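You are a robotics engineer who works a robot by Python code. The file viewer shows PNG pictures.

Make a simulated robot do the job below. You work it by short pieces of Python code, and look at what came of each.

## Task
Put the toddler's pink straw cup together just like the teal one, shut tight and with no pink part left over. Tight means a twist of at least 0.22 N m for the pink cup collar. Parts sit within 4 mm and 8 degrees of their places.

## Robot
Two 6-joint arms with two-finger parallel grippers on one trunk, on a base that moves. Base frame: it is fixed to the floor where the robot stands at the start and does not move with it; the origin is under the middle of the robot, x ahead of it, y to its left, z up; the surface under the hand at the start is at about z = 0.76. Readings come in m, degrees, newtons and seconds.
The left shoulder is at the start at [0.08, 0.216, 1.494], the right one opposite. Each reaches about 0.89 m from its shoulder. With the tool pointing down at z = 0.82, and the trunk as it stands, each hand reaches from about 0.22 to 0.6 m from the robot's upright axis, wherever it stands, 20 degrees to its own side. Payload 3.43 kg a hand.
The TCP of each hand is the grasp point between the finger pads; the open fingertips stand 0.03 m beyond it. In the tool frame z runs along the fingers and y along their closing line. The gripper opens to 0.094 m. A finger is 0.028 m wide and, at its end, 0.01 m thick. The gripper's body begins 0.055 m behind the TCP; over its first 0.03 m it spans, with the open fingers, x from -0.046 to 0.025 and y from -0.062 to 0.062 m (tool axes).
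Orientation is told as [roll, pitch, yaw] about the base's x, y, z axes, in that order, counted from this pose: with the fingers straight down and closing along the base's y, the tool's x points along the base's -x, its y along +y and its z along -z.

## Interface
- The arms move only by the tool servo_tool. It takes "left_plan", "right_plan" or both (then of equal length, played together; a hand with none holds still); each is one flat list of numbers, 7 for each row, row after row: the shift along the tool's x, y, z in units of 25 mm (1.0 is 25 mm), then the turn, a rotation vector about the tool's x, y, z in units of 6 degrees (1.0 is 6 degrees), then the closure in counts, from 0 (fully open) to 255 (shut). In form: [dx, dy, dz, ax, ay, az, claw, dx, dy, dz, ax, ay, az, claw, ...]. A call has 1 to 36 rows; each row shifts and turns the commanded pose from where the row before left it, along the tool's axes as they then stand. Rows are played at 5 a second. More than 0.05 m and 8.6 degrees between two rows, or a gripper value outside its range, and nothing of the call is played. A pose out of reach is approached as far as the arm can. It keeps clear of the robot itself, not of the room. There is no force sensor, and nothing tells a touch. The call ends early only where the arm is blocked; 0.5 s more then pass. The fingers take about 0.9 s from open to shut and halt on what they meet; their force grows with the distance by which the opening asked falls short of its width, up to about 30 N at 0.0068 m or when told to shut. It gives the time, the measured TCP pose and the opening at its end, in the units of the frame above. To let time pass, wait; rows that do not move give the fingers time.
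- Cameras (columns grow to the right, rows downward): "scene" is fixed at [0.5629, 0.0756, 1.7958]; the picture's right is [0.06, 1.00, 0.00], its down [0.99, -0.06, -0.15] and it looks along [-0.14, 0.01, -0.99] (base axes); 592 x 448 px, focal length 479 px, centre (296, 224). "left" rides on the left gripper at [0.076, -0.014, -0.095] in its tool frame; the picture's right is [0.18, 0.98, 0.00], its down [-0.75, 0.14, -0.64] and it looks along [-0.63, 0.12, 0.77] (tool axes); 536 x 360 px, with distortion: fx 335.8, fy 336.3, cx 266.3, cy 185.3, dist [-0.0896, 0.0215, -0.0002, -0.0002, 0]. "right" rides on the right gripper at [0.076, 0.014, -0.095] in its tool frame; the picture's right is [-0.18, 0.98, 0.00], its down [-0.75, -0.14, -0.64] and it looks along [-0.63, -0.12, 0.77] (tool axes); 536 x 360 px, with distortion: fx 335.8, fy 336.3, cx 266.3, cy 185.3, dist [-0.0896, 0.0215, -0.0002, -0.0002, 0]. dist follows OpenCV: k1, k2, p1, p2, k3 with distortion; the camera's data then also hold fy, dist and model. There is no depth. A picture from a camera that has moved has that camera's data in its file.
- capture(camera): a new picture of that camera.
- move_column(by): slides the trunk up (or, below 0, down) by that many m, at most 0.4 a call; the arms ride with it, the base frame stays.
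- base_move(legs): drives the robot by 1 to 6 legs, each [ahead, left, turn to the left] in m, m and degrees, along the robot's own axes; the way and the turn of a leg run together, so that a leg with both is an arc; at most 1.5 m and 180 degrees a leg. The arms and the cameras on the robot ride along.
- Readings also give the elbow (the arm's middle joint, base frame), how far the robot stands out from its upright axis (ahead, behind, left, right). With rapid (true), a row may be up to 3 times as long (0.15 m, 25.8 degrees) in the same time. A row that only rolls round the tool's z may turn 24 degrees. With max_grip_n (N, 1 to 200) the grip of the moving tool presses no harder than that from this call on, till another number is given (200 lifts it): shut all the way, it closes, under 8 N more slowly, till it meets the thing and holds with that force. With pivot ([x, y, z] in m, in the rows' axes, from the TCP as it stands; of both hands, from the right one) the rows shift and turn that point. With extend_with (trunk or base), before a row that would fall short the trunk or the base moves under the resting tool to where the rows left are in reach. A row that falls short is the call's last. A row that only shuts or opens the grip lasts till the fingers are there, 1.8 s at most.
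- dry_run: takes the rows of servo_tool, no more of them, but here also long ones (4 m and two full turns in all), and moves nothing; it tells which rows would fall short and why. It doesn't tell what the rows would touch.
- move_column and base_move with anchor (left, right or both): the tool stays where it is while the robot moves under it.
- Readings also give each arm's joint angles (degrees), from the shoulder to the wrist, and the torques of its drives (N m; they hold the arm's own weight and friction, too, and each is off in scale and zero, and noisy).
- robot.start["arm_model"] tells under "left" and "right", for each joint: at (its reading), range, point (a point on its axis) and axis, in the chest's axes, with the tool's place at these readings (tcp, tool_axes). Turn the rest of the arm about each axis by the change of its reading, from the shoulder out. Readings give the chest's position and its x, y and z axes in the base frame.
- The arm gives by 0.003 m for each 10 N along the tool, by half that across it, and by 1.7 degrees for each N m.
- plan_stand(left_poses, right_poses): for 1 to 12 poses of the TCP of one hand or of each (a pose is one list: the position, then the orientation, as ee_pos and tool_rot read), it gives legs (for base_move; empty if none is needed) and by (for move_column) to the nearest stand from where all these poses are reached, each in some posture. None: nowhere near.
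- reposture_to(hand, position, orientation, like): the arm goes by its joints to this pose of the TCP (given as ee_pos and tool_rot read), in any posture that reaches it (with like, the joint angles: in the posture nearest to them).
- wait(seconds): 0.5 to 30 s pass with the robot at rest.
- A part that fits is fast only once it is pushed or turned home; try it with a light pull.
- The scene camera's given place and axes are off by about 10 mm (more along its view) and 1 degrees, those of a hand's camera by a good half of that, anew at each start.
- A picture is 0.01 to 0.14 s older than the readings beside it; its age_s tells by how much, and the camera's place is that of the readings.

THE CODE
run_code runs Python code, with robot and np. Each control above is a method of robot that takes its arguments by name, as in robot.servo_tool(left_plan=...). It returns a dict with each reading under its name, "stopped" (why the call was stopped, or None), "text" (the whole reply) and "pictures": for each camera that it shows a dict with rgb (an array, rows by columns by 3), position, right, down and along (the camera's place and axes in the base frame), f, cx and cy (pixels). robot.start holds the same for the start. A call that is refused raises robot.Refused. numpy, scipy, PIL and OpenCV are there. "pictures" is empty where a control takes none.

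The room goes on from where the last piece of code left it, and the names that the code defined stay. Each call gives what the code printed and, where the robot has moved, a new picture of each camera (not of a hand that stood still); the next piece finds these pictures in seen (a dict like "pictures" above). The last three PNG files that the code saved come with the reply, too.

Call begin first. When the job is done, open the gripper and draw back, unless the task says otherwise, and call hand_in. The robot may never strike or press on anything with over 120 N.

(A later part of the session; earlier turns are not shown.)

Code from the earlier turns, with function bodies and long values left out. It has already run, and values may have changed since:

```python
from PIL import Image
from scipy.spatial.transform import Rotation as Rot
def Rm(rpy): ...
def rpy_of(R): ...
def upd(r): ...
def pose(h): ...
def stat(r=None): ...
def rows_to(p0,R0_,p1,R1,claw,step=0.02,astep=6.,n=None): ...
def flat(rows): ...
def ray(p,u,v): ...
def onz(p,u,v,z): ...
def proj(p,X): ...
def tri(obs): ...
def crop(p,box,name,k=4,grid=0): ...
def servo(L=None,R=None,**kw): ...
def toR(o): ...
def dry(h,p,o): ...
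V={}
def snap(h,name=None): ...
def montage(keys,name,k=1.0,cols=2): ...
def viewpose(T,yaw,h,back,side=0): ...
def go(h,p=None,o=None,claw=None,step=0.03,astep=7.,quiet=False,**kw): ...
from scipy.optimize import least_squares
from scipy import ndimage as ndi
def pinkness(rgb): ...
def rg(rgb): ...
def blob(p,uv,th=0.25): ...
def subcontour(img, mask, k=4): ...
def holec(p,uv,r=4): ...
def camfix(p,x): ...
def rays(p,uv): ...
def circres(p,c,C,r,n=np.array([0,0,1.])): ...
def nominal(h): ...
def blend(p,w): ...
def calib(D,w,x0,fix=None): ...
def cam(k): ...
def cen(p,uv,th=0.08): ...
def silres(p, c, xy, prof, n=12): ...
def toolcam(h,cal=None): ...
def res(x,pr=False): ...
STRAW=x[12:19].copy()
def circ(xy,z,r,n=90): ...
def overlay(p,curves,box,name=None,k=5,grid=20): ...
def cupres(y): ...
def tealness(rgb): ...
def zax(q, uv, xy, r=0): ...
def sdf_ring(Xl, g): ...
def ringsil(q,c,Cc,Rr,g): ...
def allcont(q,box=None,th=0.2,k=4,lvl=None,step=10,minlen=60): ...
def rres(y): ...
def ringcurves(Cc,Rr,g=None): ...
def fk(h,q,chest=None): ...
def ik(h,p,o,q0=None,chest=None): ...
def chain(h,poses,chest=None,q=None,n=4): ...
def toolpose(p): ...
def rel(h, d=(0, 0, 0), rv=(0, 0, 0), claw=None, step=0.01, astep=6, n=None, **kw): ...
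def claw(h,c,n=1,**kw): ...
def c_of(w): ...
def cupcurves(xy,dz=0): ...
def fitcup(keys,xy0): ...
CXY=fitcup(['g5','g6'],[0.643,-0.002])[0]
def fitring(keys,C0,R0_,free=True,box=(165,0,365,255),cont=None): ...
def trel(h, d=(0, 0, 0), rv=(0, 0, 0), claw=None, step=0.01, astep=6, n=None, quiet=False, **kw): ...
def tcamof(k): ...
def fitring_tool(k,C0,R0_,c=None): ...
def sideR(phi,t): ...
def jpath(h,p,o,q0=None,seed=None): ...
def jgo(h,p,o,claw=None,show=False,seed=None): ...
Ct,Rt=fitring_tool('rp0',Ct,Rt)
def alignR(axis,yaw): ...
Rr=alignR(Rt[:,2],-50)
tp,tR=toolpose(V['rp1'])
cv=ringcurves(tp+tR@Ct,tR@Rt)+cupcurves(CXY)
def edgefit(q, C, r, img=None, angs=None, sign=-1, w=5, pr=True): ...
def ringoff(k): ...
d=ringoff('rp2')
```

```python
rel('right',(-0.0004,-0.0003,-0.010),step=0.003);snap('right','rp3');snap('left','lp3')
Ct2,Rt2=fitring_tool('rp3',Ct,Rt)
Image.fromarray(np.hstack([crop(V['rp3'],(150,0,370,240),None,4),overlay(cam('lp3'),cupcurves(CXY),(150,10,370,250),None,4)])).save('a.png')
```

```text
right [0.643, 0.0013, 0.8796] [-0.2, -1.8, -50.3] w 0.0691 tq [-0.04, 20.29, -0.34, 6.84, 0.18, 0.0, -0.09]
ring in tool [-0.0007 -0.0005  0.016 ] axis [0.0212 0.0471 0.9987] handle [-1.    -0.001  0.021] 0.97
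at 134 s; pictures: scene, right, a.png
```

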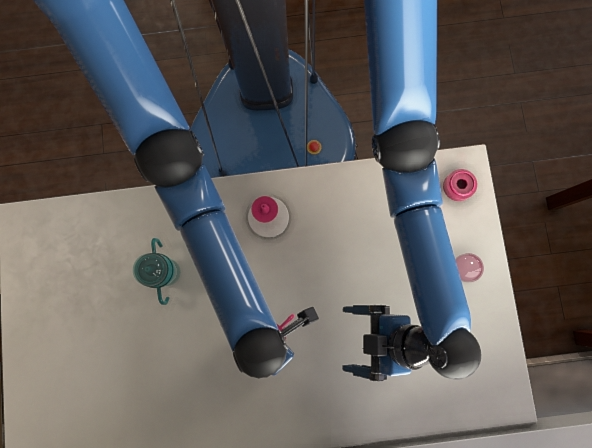

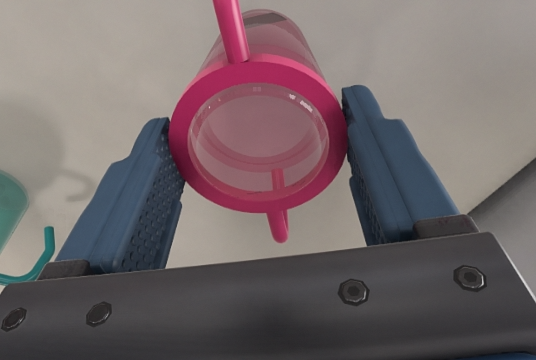

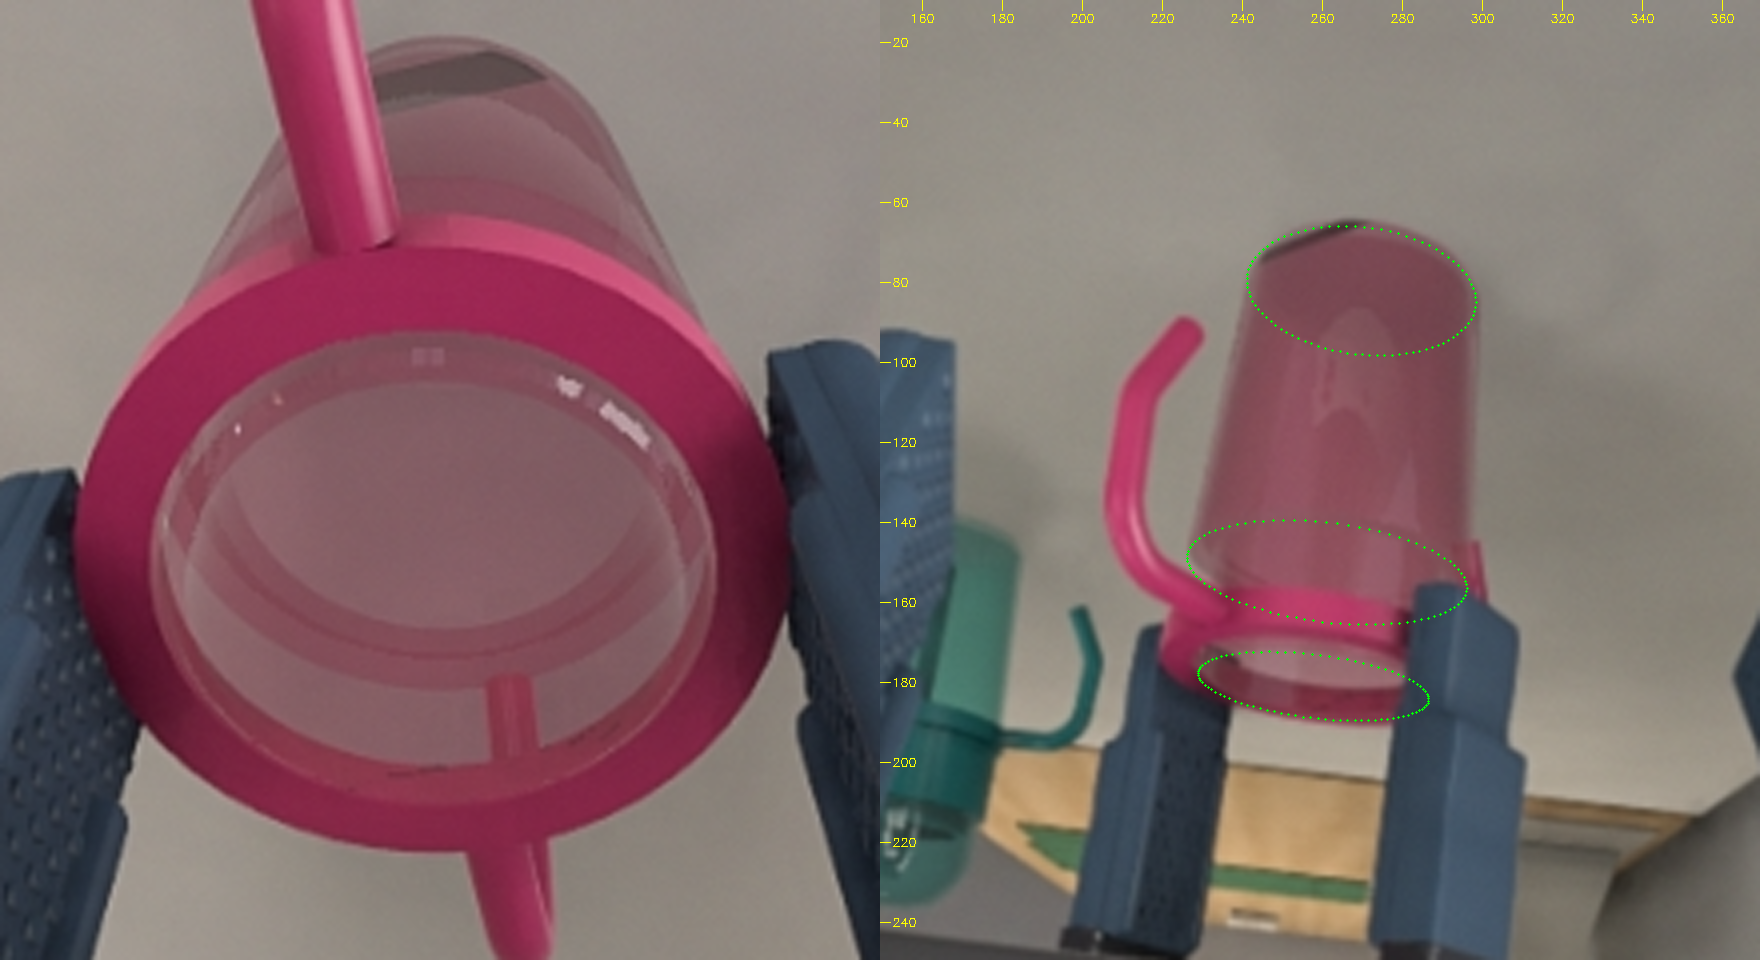

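```python
rel('right',(0.0009,-0.0010,0));rel('right',(0,0,-0.009),step=0.003);snap('right','rp4');snap('left','lp4')
Image.fromarray(np.hstack([crop(V['rp4'],(150,0,370,240),None,4),overlay(cam('lp4'),cupcurves(CXY),(150,10,370,250),None,4)])).save('a.png')
```

```text
right [0.6443, 0.0003, 0.8809] [-0.1, -1.8, -50.3] w 0.0691 tq [-0.15, 20.6, -0.45, 6.51, 0.08, 0.15, -0.02]
right [0.6433, 0.0031, 0.8717] [-0.1, -1.8, -50.3] w 0.0691 tq [-0.24, 19.78, -0.34, 6.93, 0.1, 0.12, -0.01]
at 135 s; pictures: scene, right, a.png
```

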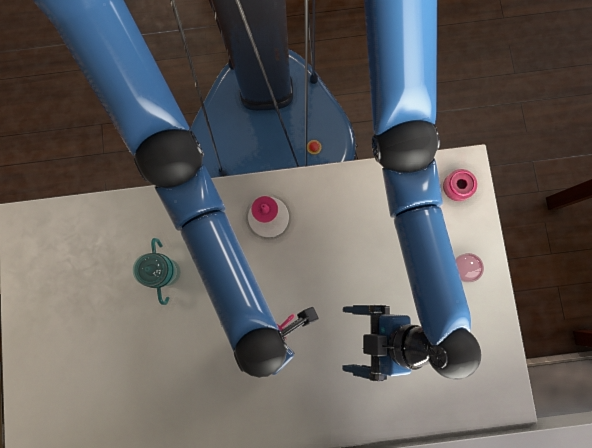

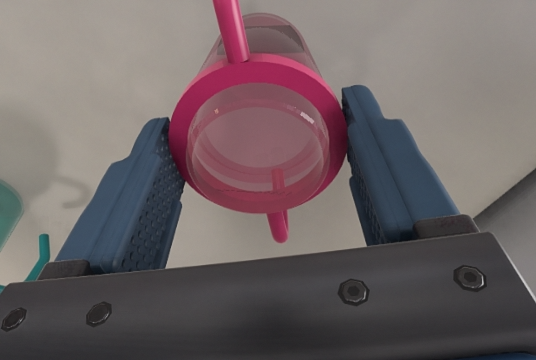

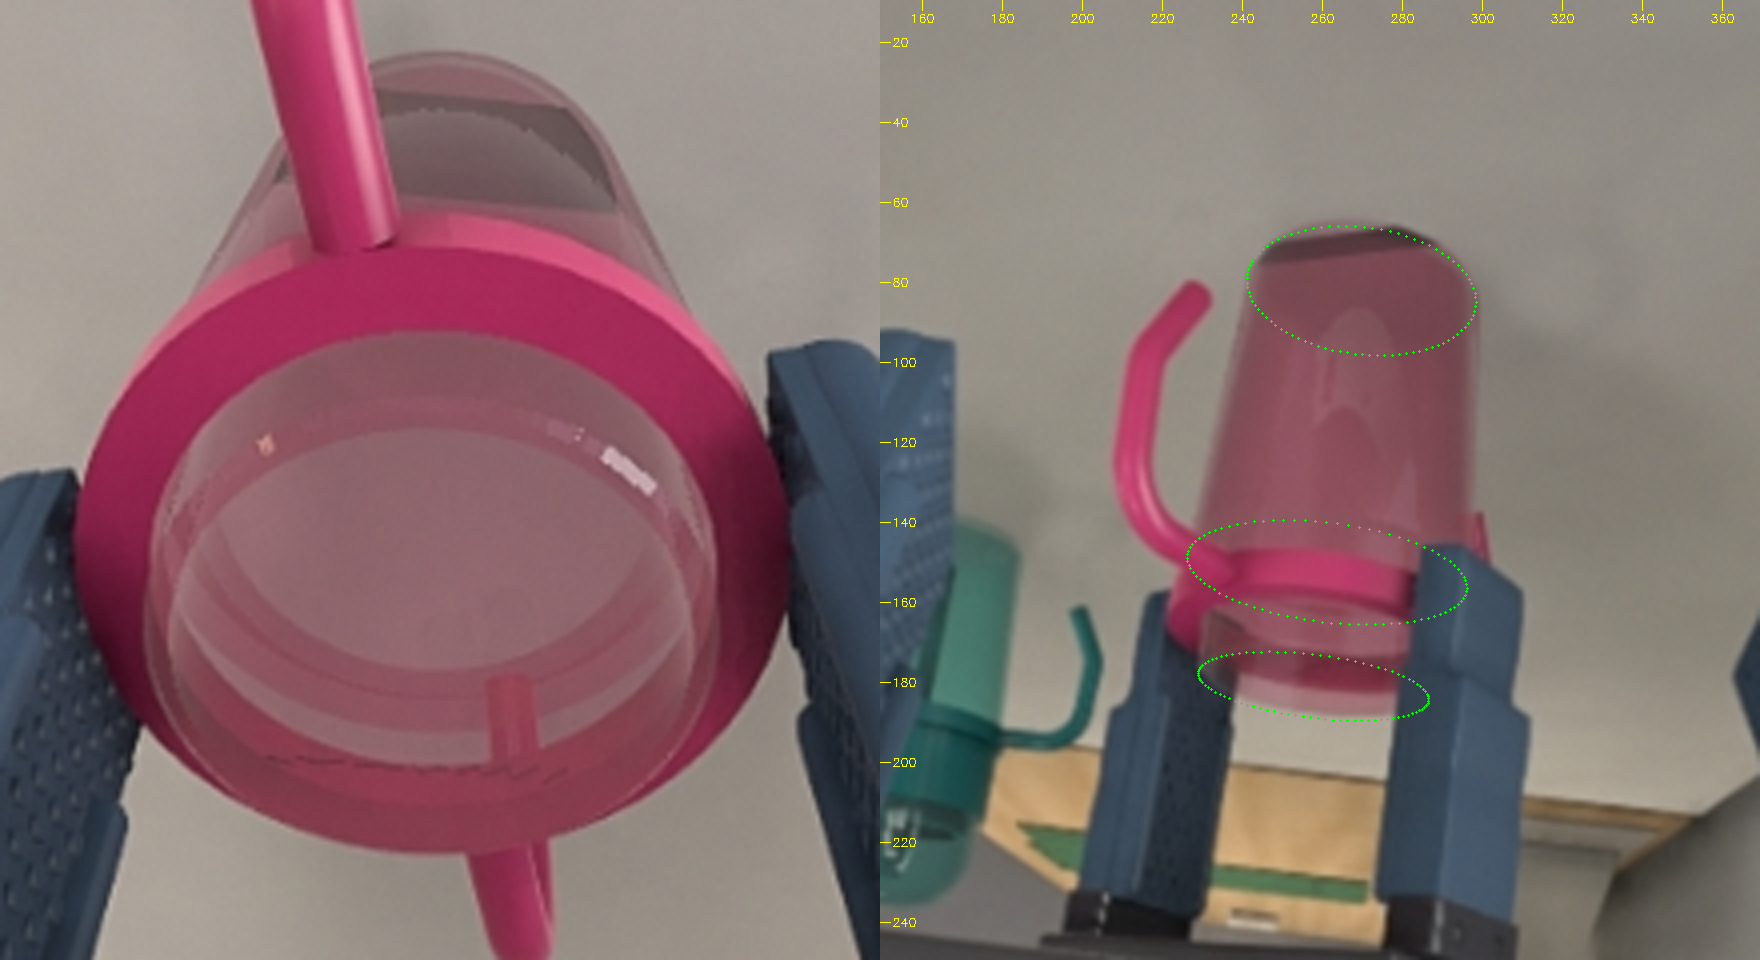

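```python
rel('right',(0.0002,-0.0010,-0.009),step=0.003);snap('right','rp5');snap('left','lp5')
claw('right',c_of(0.074));claw('right',0)
rel('right',(0,0,0.07),step=0.015);snap('right','rp6');snap('left','lp6')
Image.fromarray(np.hstack([overlay(cam(k),cupcurves(CXY),(170,40,350,220),None,4) for k in('lp5','lp6')])).save('a.png')
```

```text
right [0.6446, -0.0009, 0.862] [-0.2, -1.8, -50.3] w 0.0691 tq [0.08, 20.32, -0.56, 6.61, 0.1, 0.13, -0.06]
right claw 54 w 0.0761 [0.6445, -0.0007, 0.8624] [-0.1, -1.8, -50.3]
right claw 0 w 0.0939 [0.6428, -0.0006, 0.8617] [-0.2, -1.8, -50.3]
right [0.6432, 0.0001, 0.9318] [-0.1, -1.8, -50.3] w 0.0939 tq [-0.24, 20.0, -0.59, 6.11, 0.07, 0.17, 0.07]
at 140 s; pictures: scene, right, a.png
```

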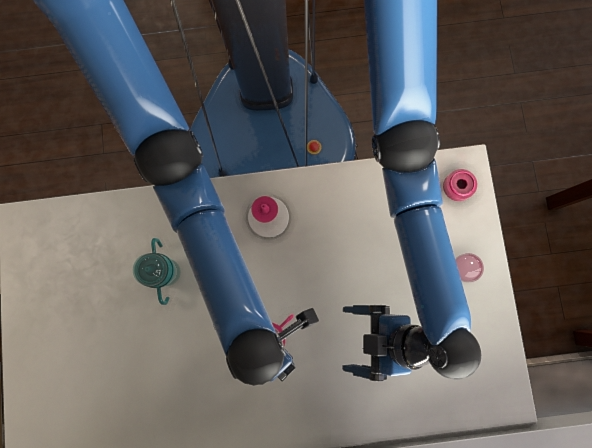

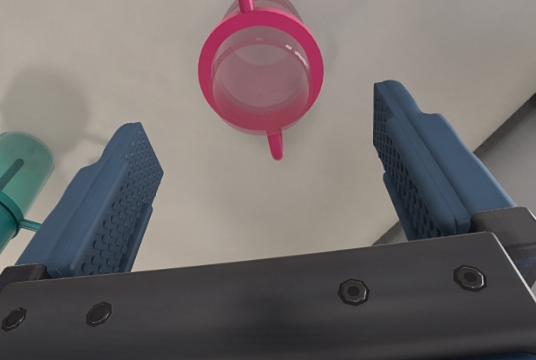

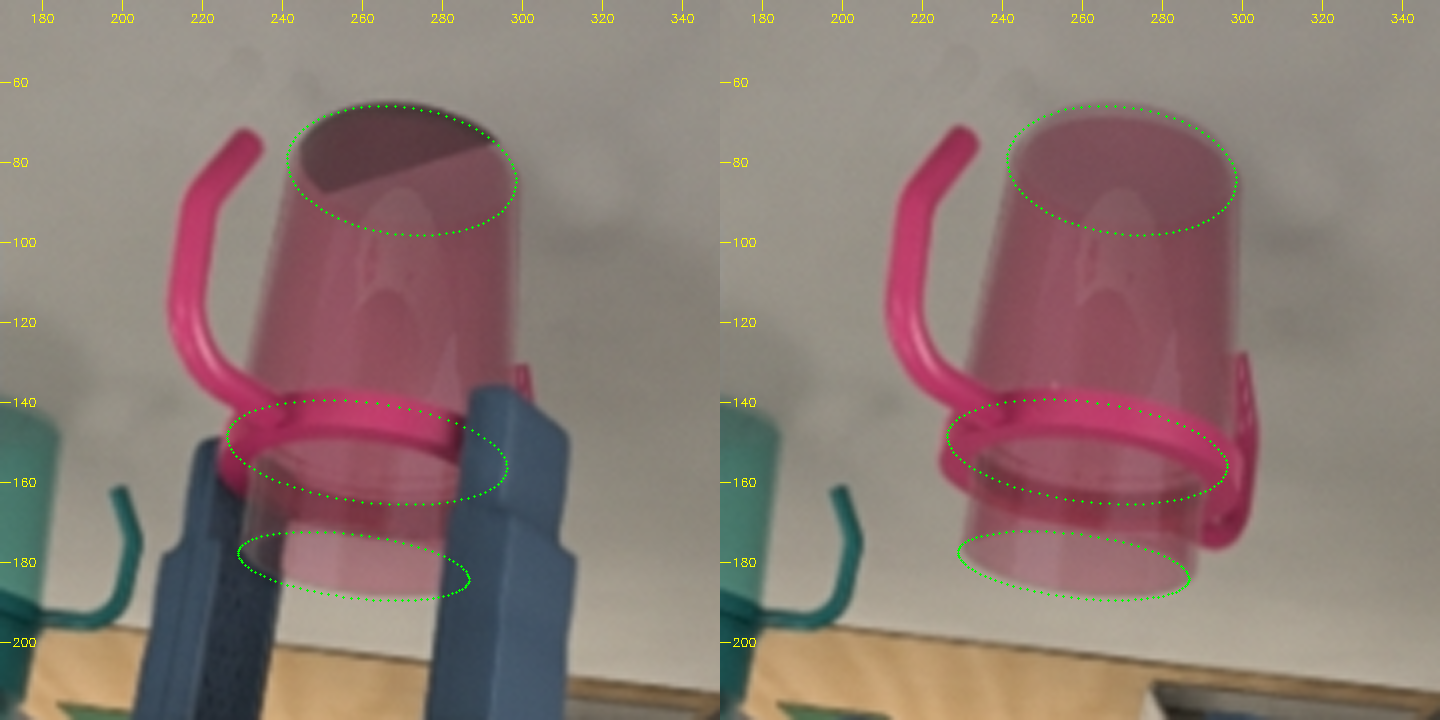

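```python
rel('right',(0,0,0.02))
upd(robot.move_column(by=0.05));stat()
SO=[0,-12,20];SR=Rm(SO)
sp=np.array([0.3892,0.0106,0.882])-0.028*SR[:,2]
chain('right',[([0.52,0,1.0],[0,-10,0]),(sp+[0,0,0.06],SO),(sp,SO),(sp+[0,0,0.075],SO),([0.55,0,1.025],SO),([0.64,0,1.025],SO),([0.64,0,0.91],SO)])
go('right',[0.52,0,1.0],[0,-10,0]);go('right',sp+[-0.01,0,0.05],SO,claw=c_of(0.05));snap('right','sg0')
def strawcurves(xy,dz=0): return [circ(xy,0.864+dz,0.0265),circ(xy,0.8952+dz,0.005,20),circ(xy,0.864+dz,0.0085,30)]
overlay(cam('sg0'),strawcurves(STRAW[:2]),(170,20,350,200),'a.png',5)
```

```text
right [0.6446, -0.0002, 0.9509] [-0.1, -1.8, -50.3] w 0.0939 tq [0.22, 20.52, -0.24, 6.15, 0.12, 0.07, -0.09]
t 141.8 stopped None
left [0.65, 0.1691, 0.9614] [-0.3, -35.3, -94.8] w 0.0936 q [7.0, 40.7, 0.0, 55.3, 35.2, -102.0, -96.3]
right [0.6447, -0.0002, 1.0008] [-0.1, -1.7, -50.4] w 0.0939 q [-21.5, 45.8, 0.0, 59.8, -1.8, -105.1, 71.3]
base [0.0008, 0.0012, -0.0] chest [0.0003, 0.0007, 1.3823]
right [0.52 0.   1.  ] q [ -28.   22.    0.  101.   -5. -114.   26.] err 0.0 0.0 elbow [ 0.23 -0.13  1.06]
right [0.384 0.009 0.969] q [ -38.    3.    0.  122.   -4. -113.   16.] err 0.0 0.0 elbow [ 0.12 -0.18  1.02]
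right [0.384 0.009 0.909] q [ -38.   -1.    0.  114.   -4. -102.   17.] err 0.0 0.0 elbow [ 0.1  -0.2   1.02]
right [0.384 0.009 0.984] q [ -38.    3.    0.  123.   -4. -115.   16.] err 0.0016 0.0016 elbow [ 0.13 -0.18  1.02]
right [0.55  0.    1.025] q [ -25.   26.    0.   99.   -1. -113.    4.] err 0.0 0.0027 elbow [ 0.25 -0.13  1.07]
right [0.64  0.    1.025] q [ -21.   39.    0.   77.   -0. -104.    1.] err 0.0 0.0 elbow [ 0.32 -0.12  1.12]
right [0.64 0.   0.91] q [-21.  35.   0.  63.  -0. -85.   1.] err 0.0 0.0 elbow [ 0.3  -0.13  1.11]
right at [5.2010e-01 6.0000e-04 1.0004e+00] [-0.1, -10.1, 0.6] err mm [0.1 0.6 0.4] deg 0.6 w 0.0939
right at [0.3735 0.0085 0.9614] [0.4, -12.3, 19.6] err mm [-0.2 -0.1  2. ] deg 0.59 w 0.0521
at 145 s; pictures: scene, right, left, a.png
```

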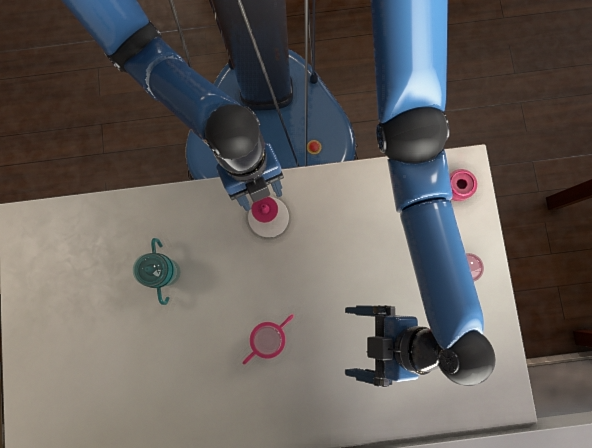

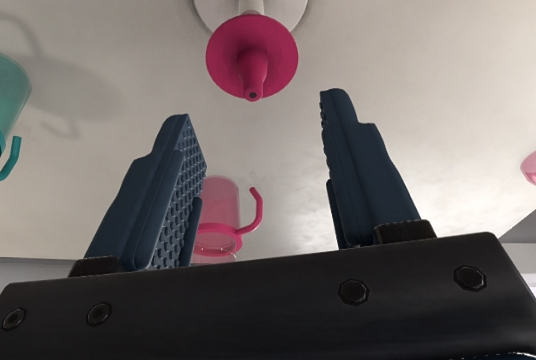

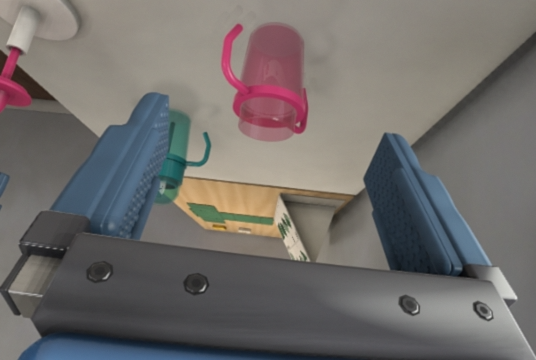

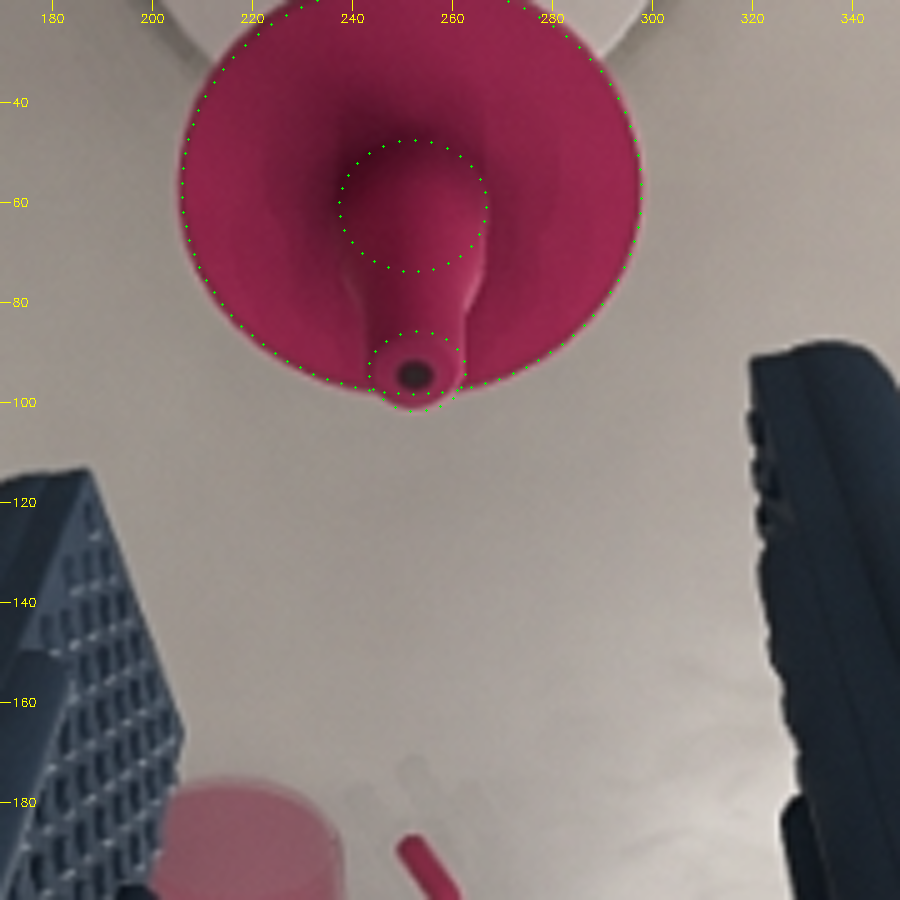

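```python
sp=np.array([0.3892,0.0106,0.883])-0.028*SR[:,2]
tp,tR=toolpose(V['sg0'])
rel('right',sp-tp,claw=c_of(0.03));snap('right','sg1')
tp,tR=toolpose(V['sg1']);tip=onz(cam('sg1'),*holec(V['sg1'],proj(cam('sg1'),STRAW[:3])[0],5),0.8952);print(tip,'in tool',tR.T@(tip-tp))
claw('right',c_of(0.017));claw('right',255,max_grip_n=15);snap('right','sg2')
Image.fromarray(np.hstack([overlay(cam(k),strawcurves(STRAW[:2]),(160,0,360,220),None,4) for k in('sg1','sg2')])).save('a.png')
```

```text
right [0.3815, 0.0098, 0.9092] [-0.2, -12.0, 19.8] w 0.03 tq [0.4, 8.28, -0.45, 6.54, 0.04, 0.34, 0.02]
[0.38869582 0.0115328  0.8952    ] in tool [-0.0044102  -0.00051017  0.01473235]
right claw 209 w 0.0172 [0.3819, 0.0098, 0.9092] [-0.2, -11.9, 19.8]
right claw 255 w 0.0111 [0.3841, 0.0079, 0.9094] [0.0, -12.0, 19.8]
at 149 s; pictures: scene, right, a.png
```

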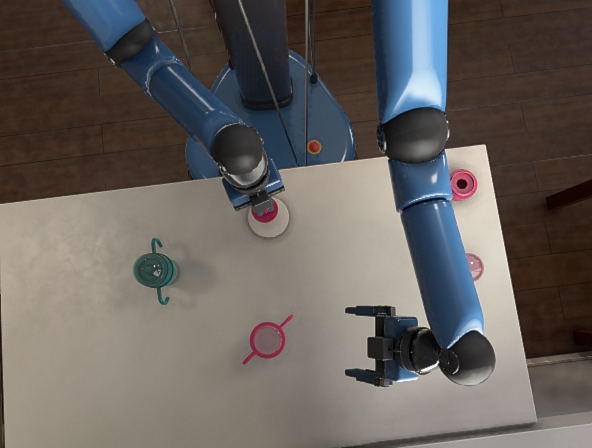

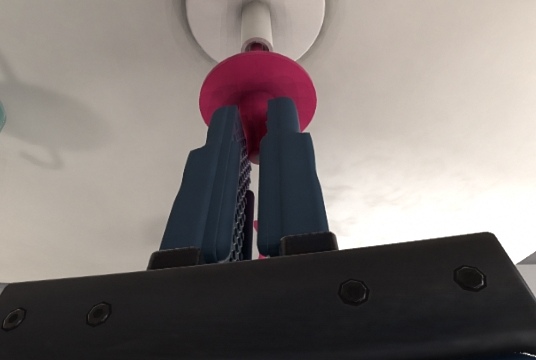

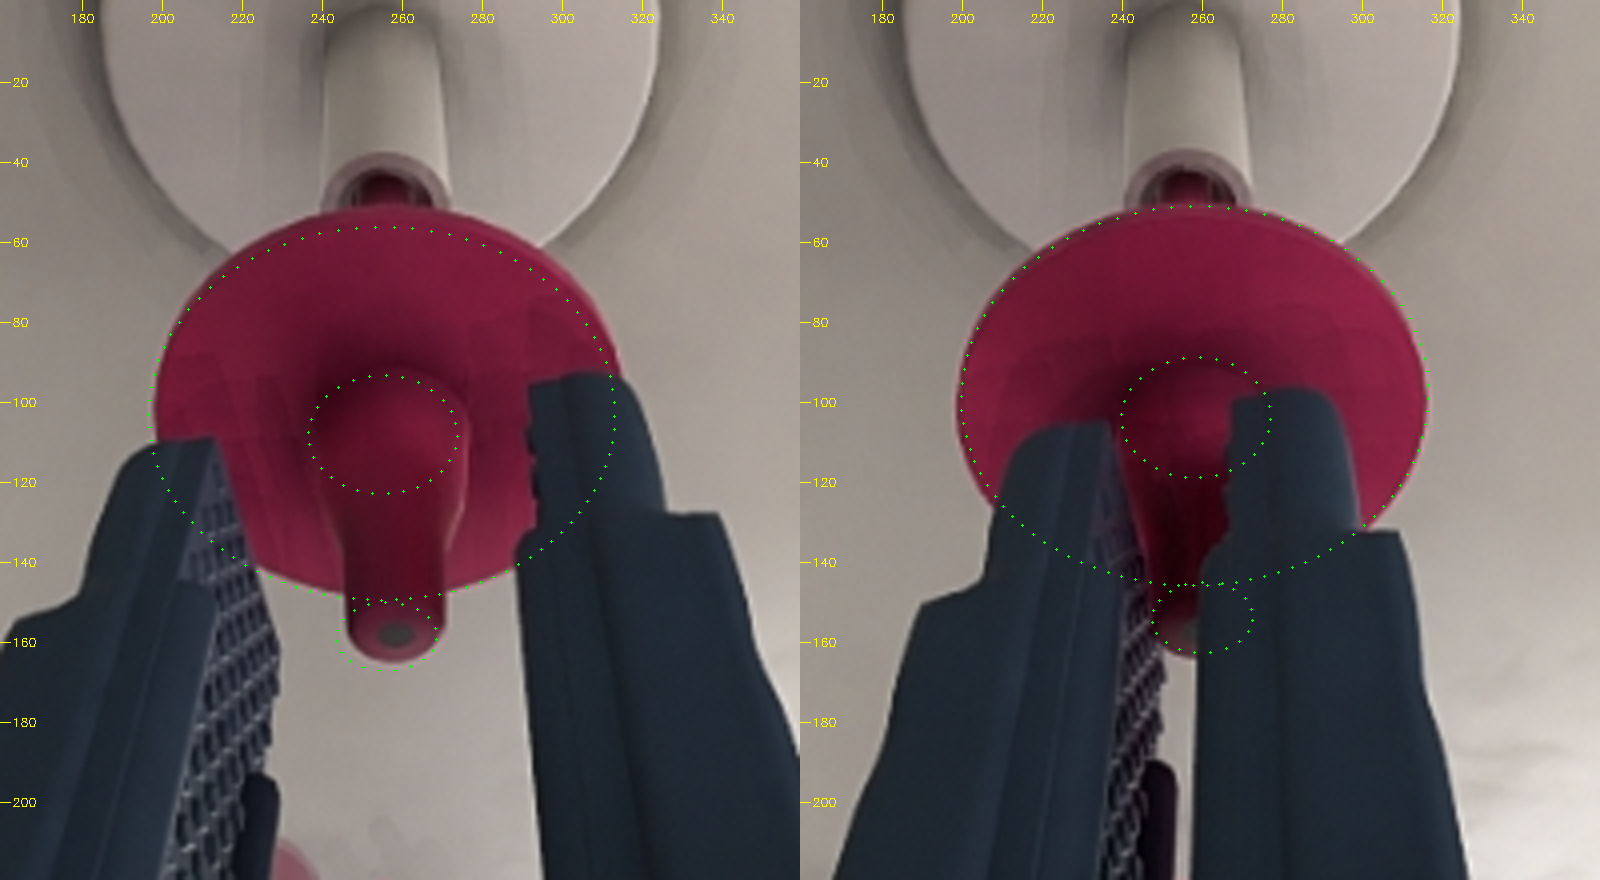

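```python
rel('right',(0,0,0.02),step=0.005);snap('right','sg3')
rel('right',(0,0,0.048),step=0.008);snap('right','sg4');snap('left','lg4')
montage(['sg2','sg3','sg4','lg4'],'a.png',1.4)
```

```text
right [0.3828, 0.008, 0.9282] [0.0, -12.0, 19.8] w 0.0111 tq [0.3, 8.54, -0.49, 6.44, 0.07, 0.23, 0.0]
right [0.3819, 0.009, 0.9756] [0.1, -12.0, 19.6] w 0.0111 tq [-0.25, 9.1, -0.2, 5.67, -0.03, 0.23, -0.05]
at 152 s; pictures: scene, right, a.png
```

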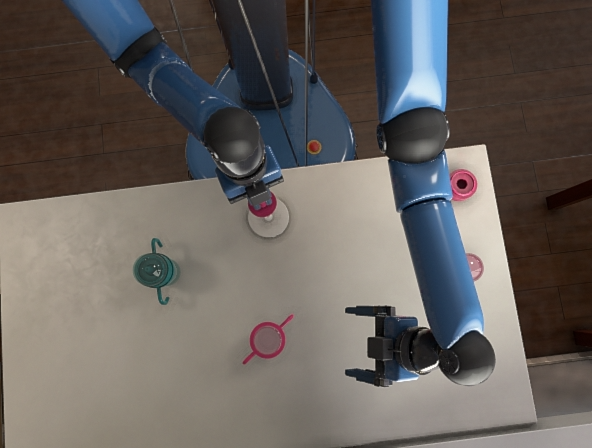

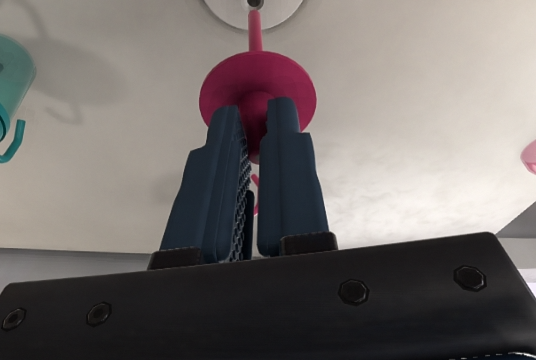

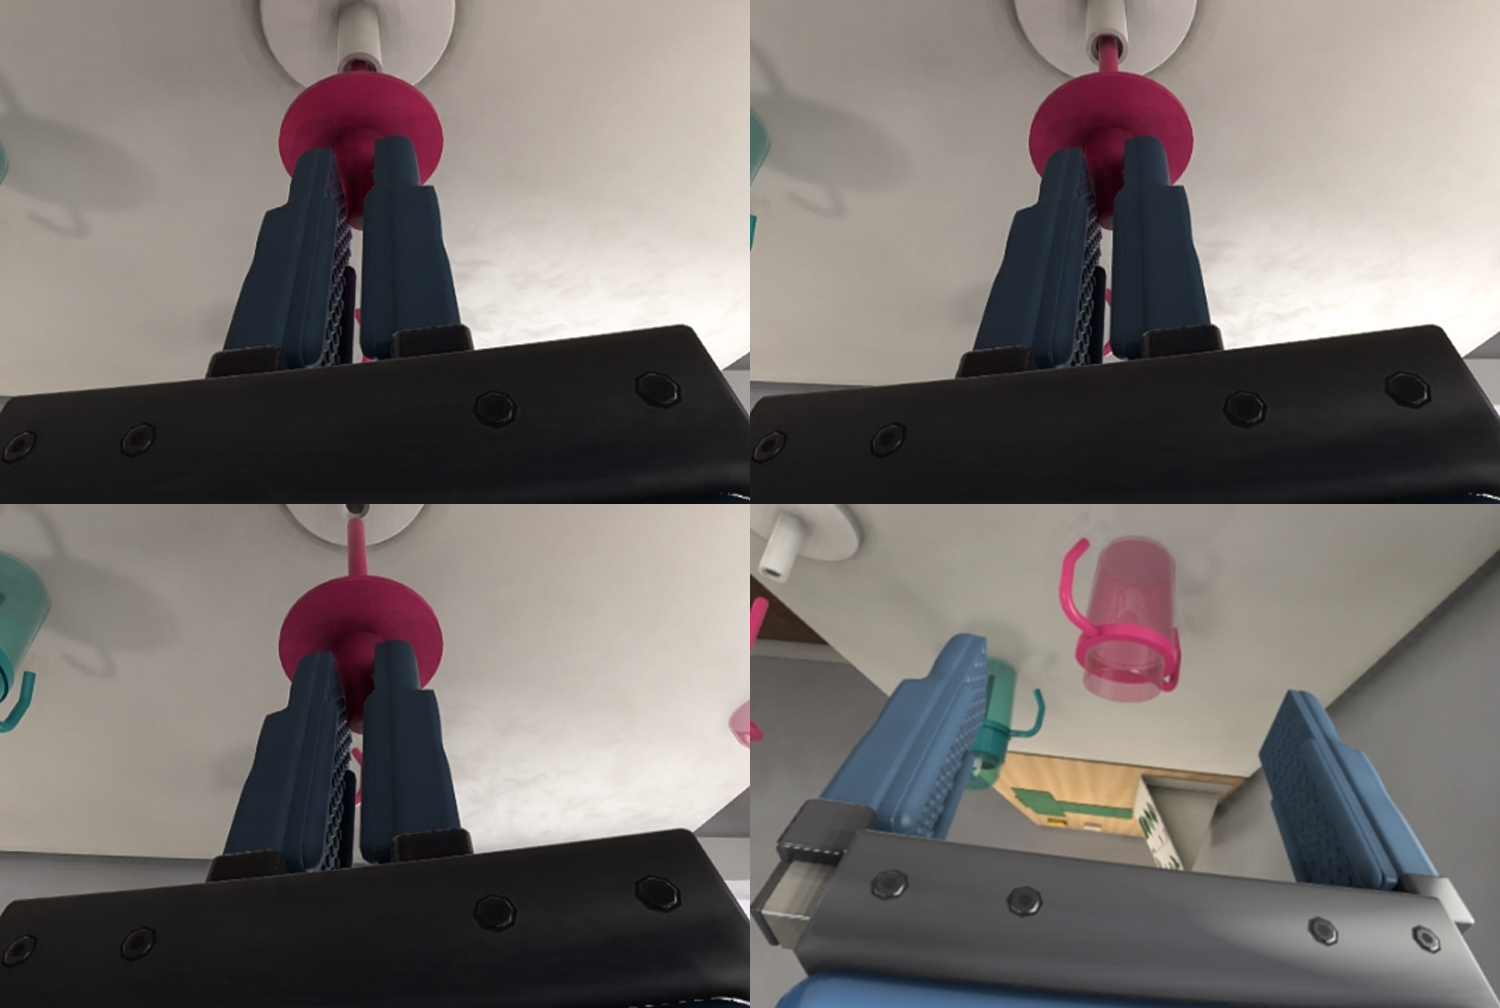

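```python
go('left',[0.596,0.132,0.91],[0,-35,-70])
ax_t=SR.T@[0,0,-1.]
disc_t=np.array([-0.0044,0,0.0147])+ax_t*0.0312
CXY=np.array([0.6435,-0.0005])
go('right',[0.45,0.005,0.985],SO,step=0.02);go('right',[0.55,0,1.025],SO,step=0.02)
go('right',np.array([*CXY,0.98])-SR@disc_t,SO,step=0.02)
snap('right','sp0');snap('left','lsp0')
def heldstraw(k):
    tp,tR=toolpose(V[k]);a=tR@ax_t;c=tp+tR@disc_t
    u=np.cross(a,[1,0,0]);u/=np.linalg.norm(u);v=np.cross(a,u);t=np.linspace(0,2*np.pi,60)[:,None]
    return c,[c+0.0265*(u*np.cos(t)+v*np.sin(t)),c+a*np.linspace(0,0.093,30)[:,None]]
c,cv=heldstraw('sp0');print(c)
Image.fromarray(np.hstack([overlay(cam(k),cv+cupcurves(CXY),(150,0,370,260),None,3) for k in('sp0','lsp0')])).save('a.png')
```

```text
left at [0.5941 0.1341 0.909 ] [0.3, -34.8, -70.4] err mm [-1.9  2.1 -1. ] deg 0.39 w 0.0936
right at [0.4531 0.0049 0.9845] [0.1, -11.9, 19.8] err mm [ 3.1 -0.1 -0.5] deg 0.23 w 0.0111
right at [5.4750e-01 3.0000e-04 1.0261e+00] [0.0, -12.4, 19.7] err mm [-2.5  0.3  1.1] deg 0.5 w 0.011
right at [ 0.6368 -0.0028  1.0232] [0.0, -11.8, 20.1] err mm [ 0.2  0.2 -1.5] deg 0.22 w 0.011
[ 6.43802347e-01 -5.40781066e-04  9.79455889e-01]
at 158 s; pictures: scene, right, left, a.png
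```

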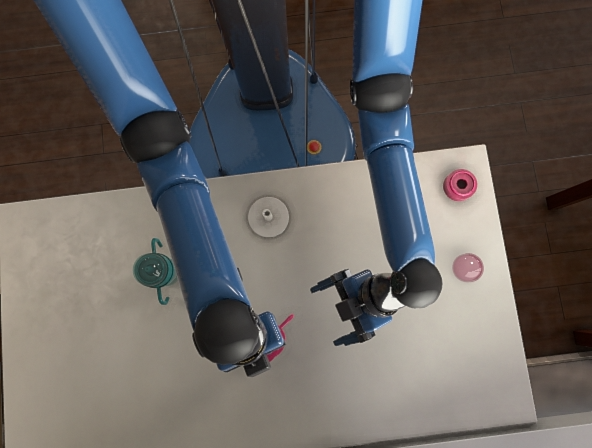

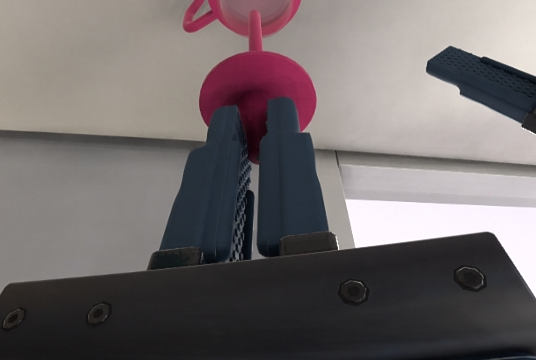

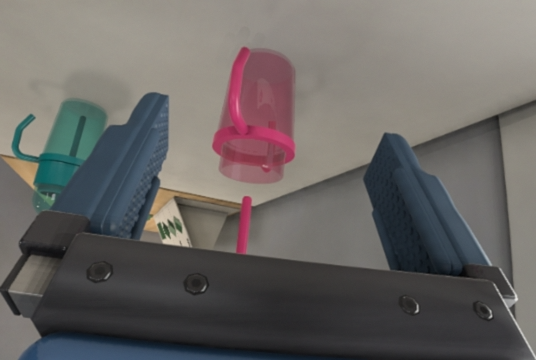

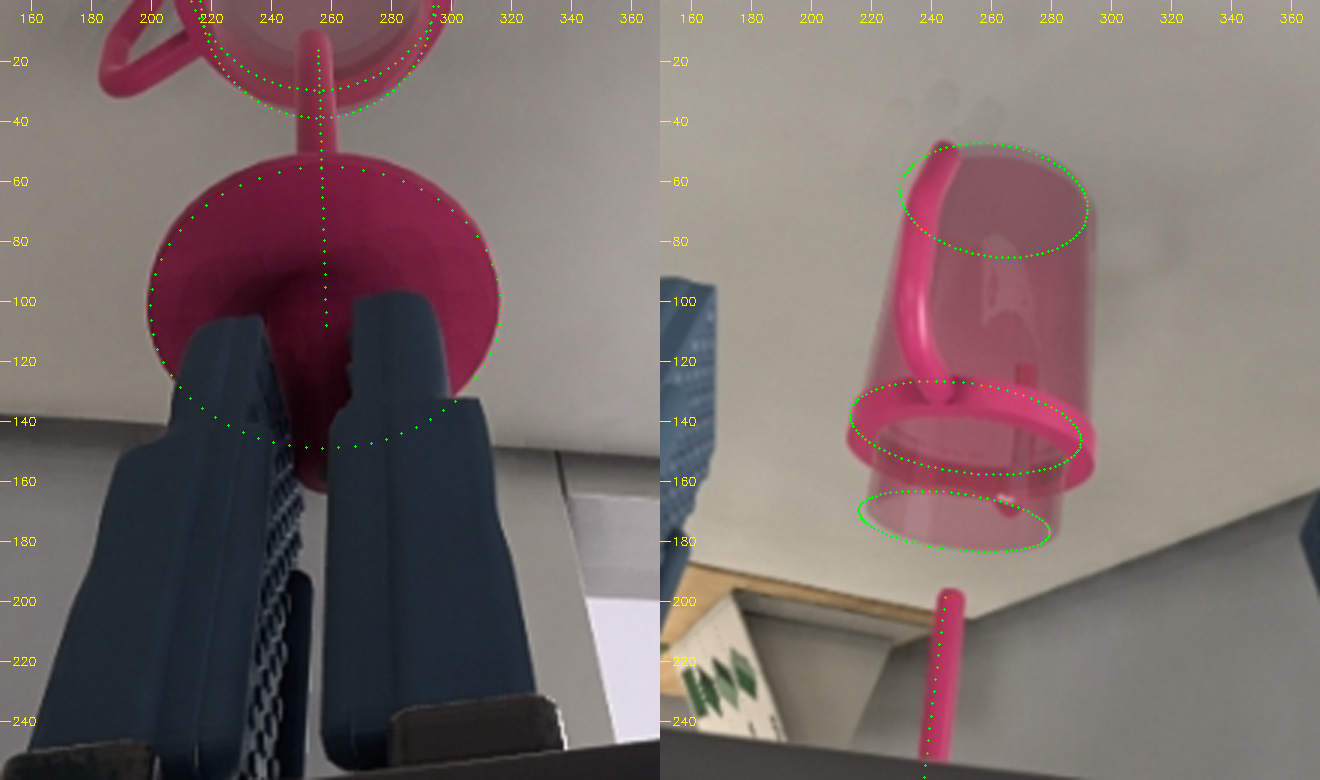

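```python
rel('right',(0,0,0.8657+0.003+0.006-c[2]),step=0.012)
snap('right','sp1');snap('left','lsp1')
c,cv=heldstraw('sp1');print(c)
Image.fromarray(np.hstack([crop(V['sp1'],(175,10,345,170),None,5,10),crop(V['lsp1'],(195,120,315,220),None,8,10)])).save('a.png')
```

```text
right [0.6374, -0.0026, 0.9198] [0.0, -11.9, 20.1] w 0.011 tq [0.16, 17.45, -0.6, 7.33, 0.13, 0.21, 0.0]
[6.44295664e-01 5.87958233e-04 8.75306809e-01]
at 160 s; pictures: scene, right, a.png
```

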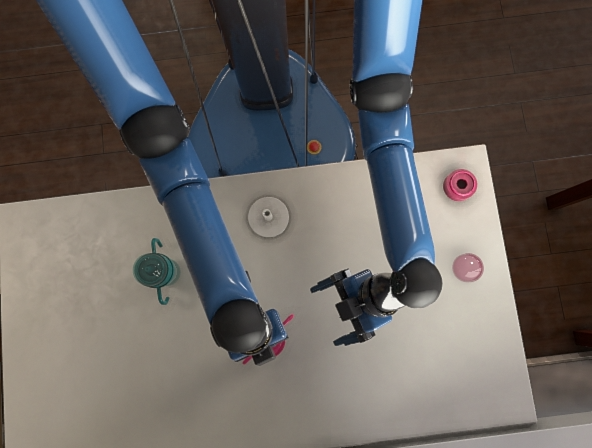

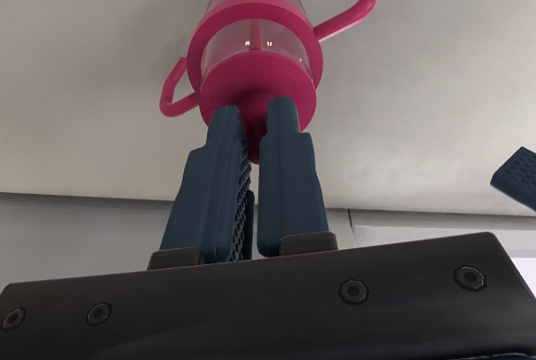

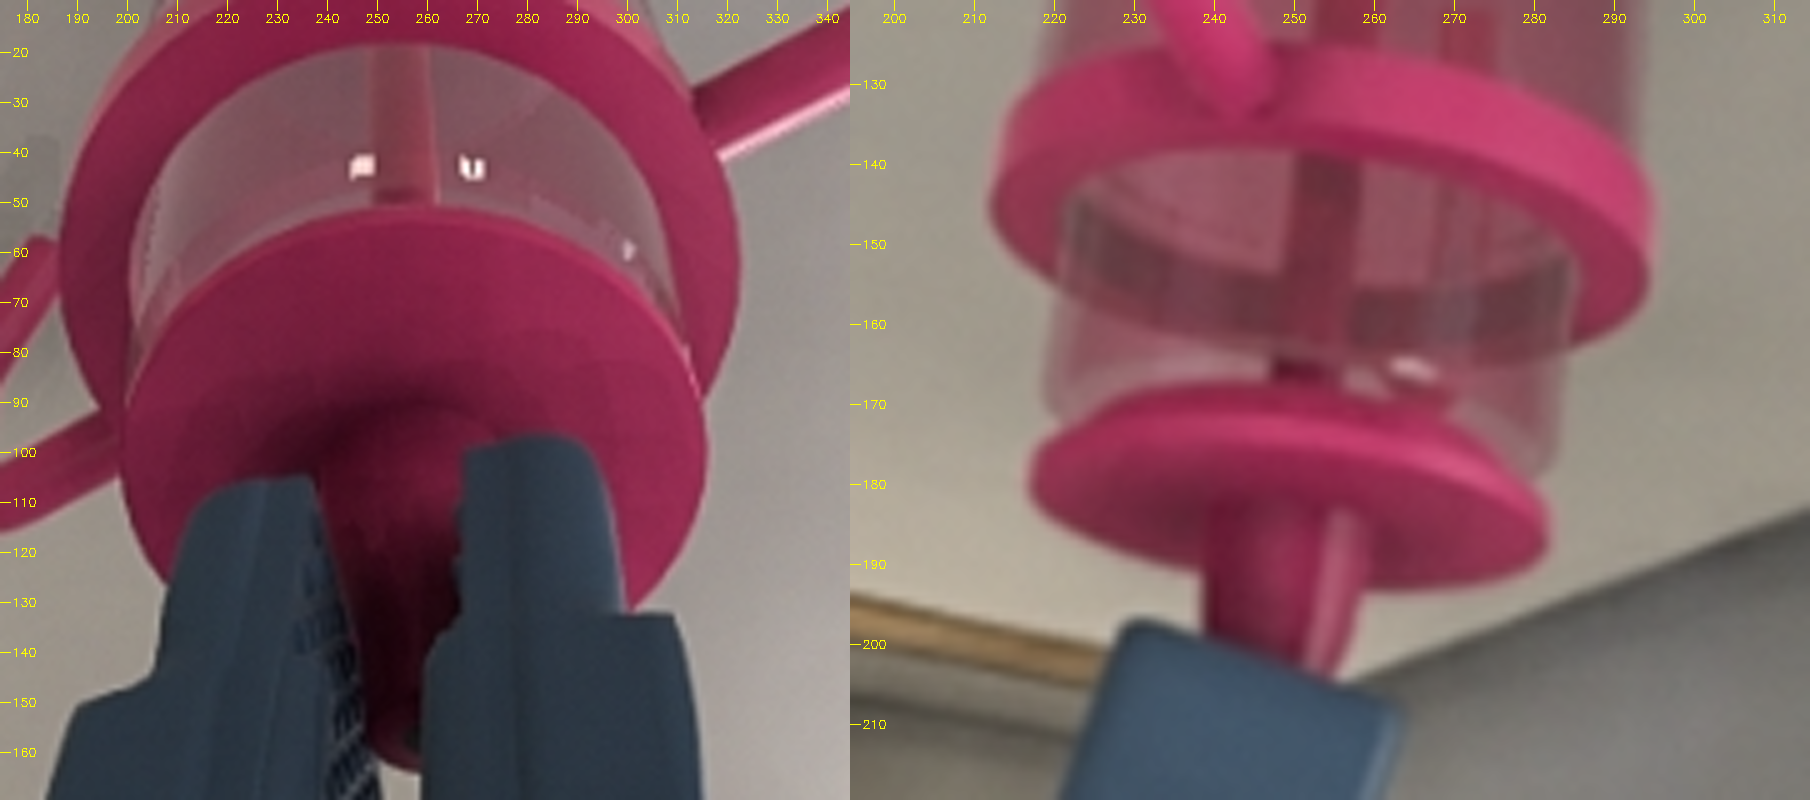

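```python
def lat(q,uvL,uvR,xy):
    # lateral offset of the mid-ray from vertical axis through xy (positive = to the camera's left when looking horizontally), and radius
    o,d=rays(q,[uvL,uvR]);h=d[:,:2]/np.linalg.norm(d[:,:2],axis=1,keepdims=True);v=np.array(xy)-o[:2]
    s=[-(hh[0]*v[1]-hh[1]*v[0]) for hh in h];m=h.mean(0);m/=np.linalg.norm(m)
    return round(np.mean(s)*1000,2),round(abs(s[0]-s[1])/2*1000,2),np.array([-m[1],m[0]]).round(2)
q=cam('lsp1');print('L neck',lat(q,(218.7,167),(283.5,174),CXY),'disc',lat(q,(216.8,179),(282,186.5),CXY),'ring',lat(q,(212,144),(294.5,153),CXY))
q=cam('sp1');print('R ring',lat(q,(186.5,63),(322.6,62),CXY),'neck',lat(q,(200.5,65),(309,60),CXY),'disc',lat(q,(198.8,100),(316.2,100),CXY))
```

```text
L neck (np.float64(2.47), np.float64(26.89), array([0.91, 0.41])) disc (np.float64(2.28), np.float64(26.8), array([0.91, 0.41])) ring (np.float64(2.12), np.float64(34.81), array([0.91, 0.41]))
R ring (np.float64(-0.28), np.float64(33.72), array([-0.17,  0.99])) neck (np.float64(-0.03), np.float64(27.47), array([-0.17,  0.98])) disc (np.float64(0.57), np.float64(26.25), array([-0.18,  0.98]))
at 160 s; pictures: none, as the robot has not moved
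```

```python
rel('right',(0.0003,-0.0004,-0.0066),step=0.002)
snap('right','sp2');snap('left','lsp2')
c,cv=heldstraw('sp2');print(c)
Image.fromarray(np.hstack([crop(V['sp2'],(175,10,345,170),None,5,10),crop(V['lsp2'],(195,120,315,220),None,8,10)])).save('a.png')
```

```text
right [0.6373, -0.0045, 0.9136] [0.0, -12.0, 20.1] w 0.011 tq [0.56, 16.97, -0.27, 6.4, 0.05, 0.21, -0.05]
[ 0.64386225 -0.00106357  0.86890797]
at 161 s; pictures: scene, right, a.png
```

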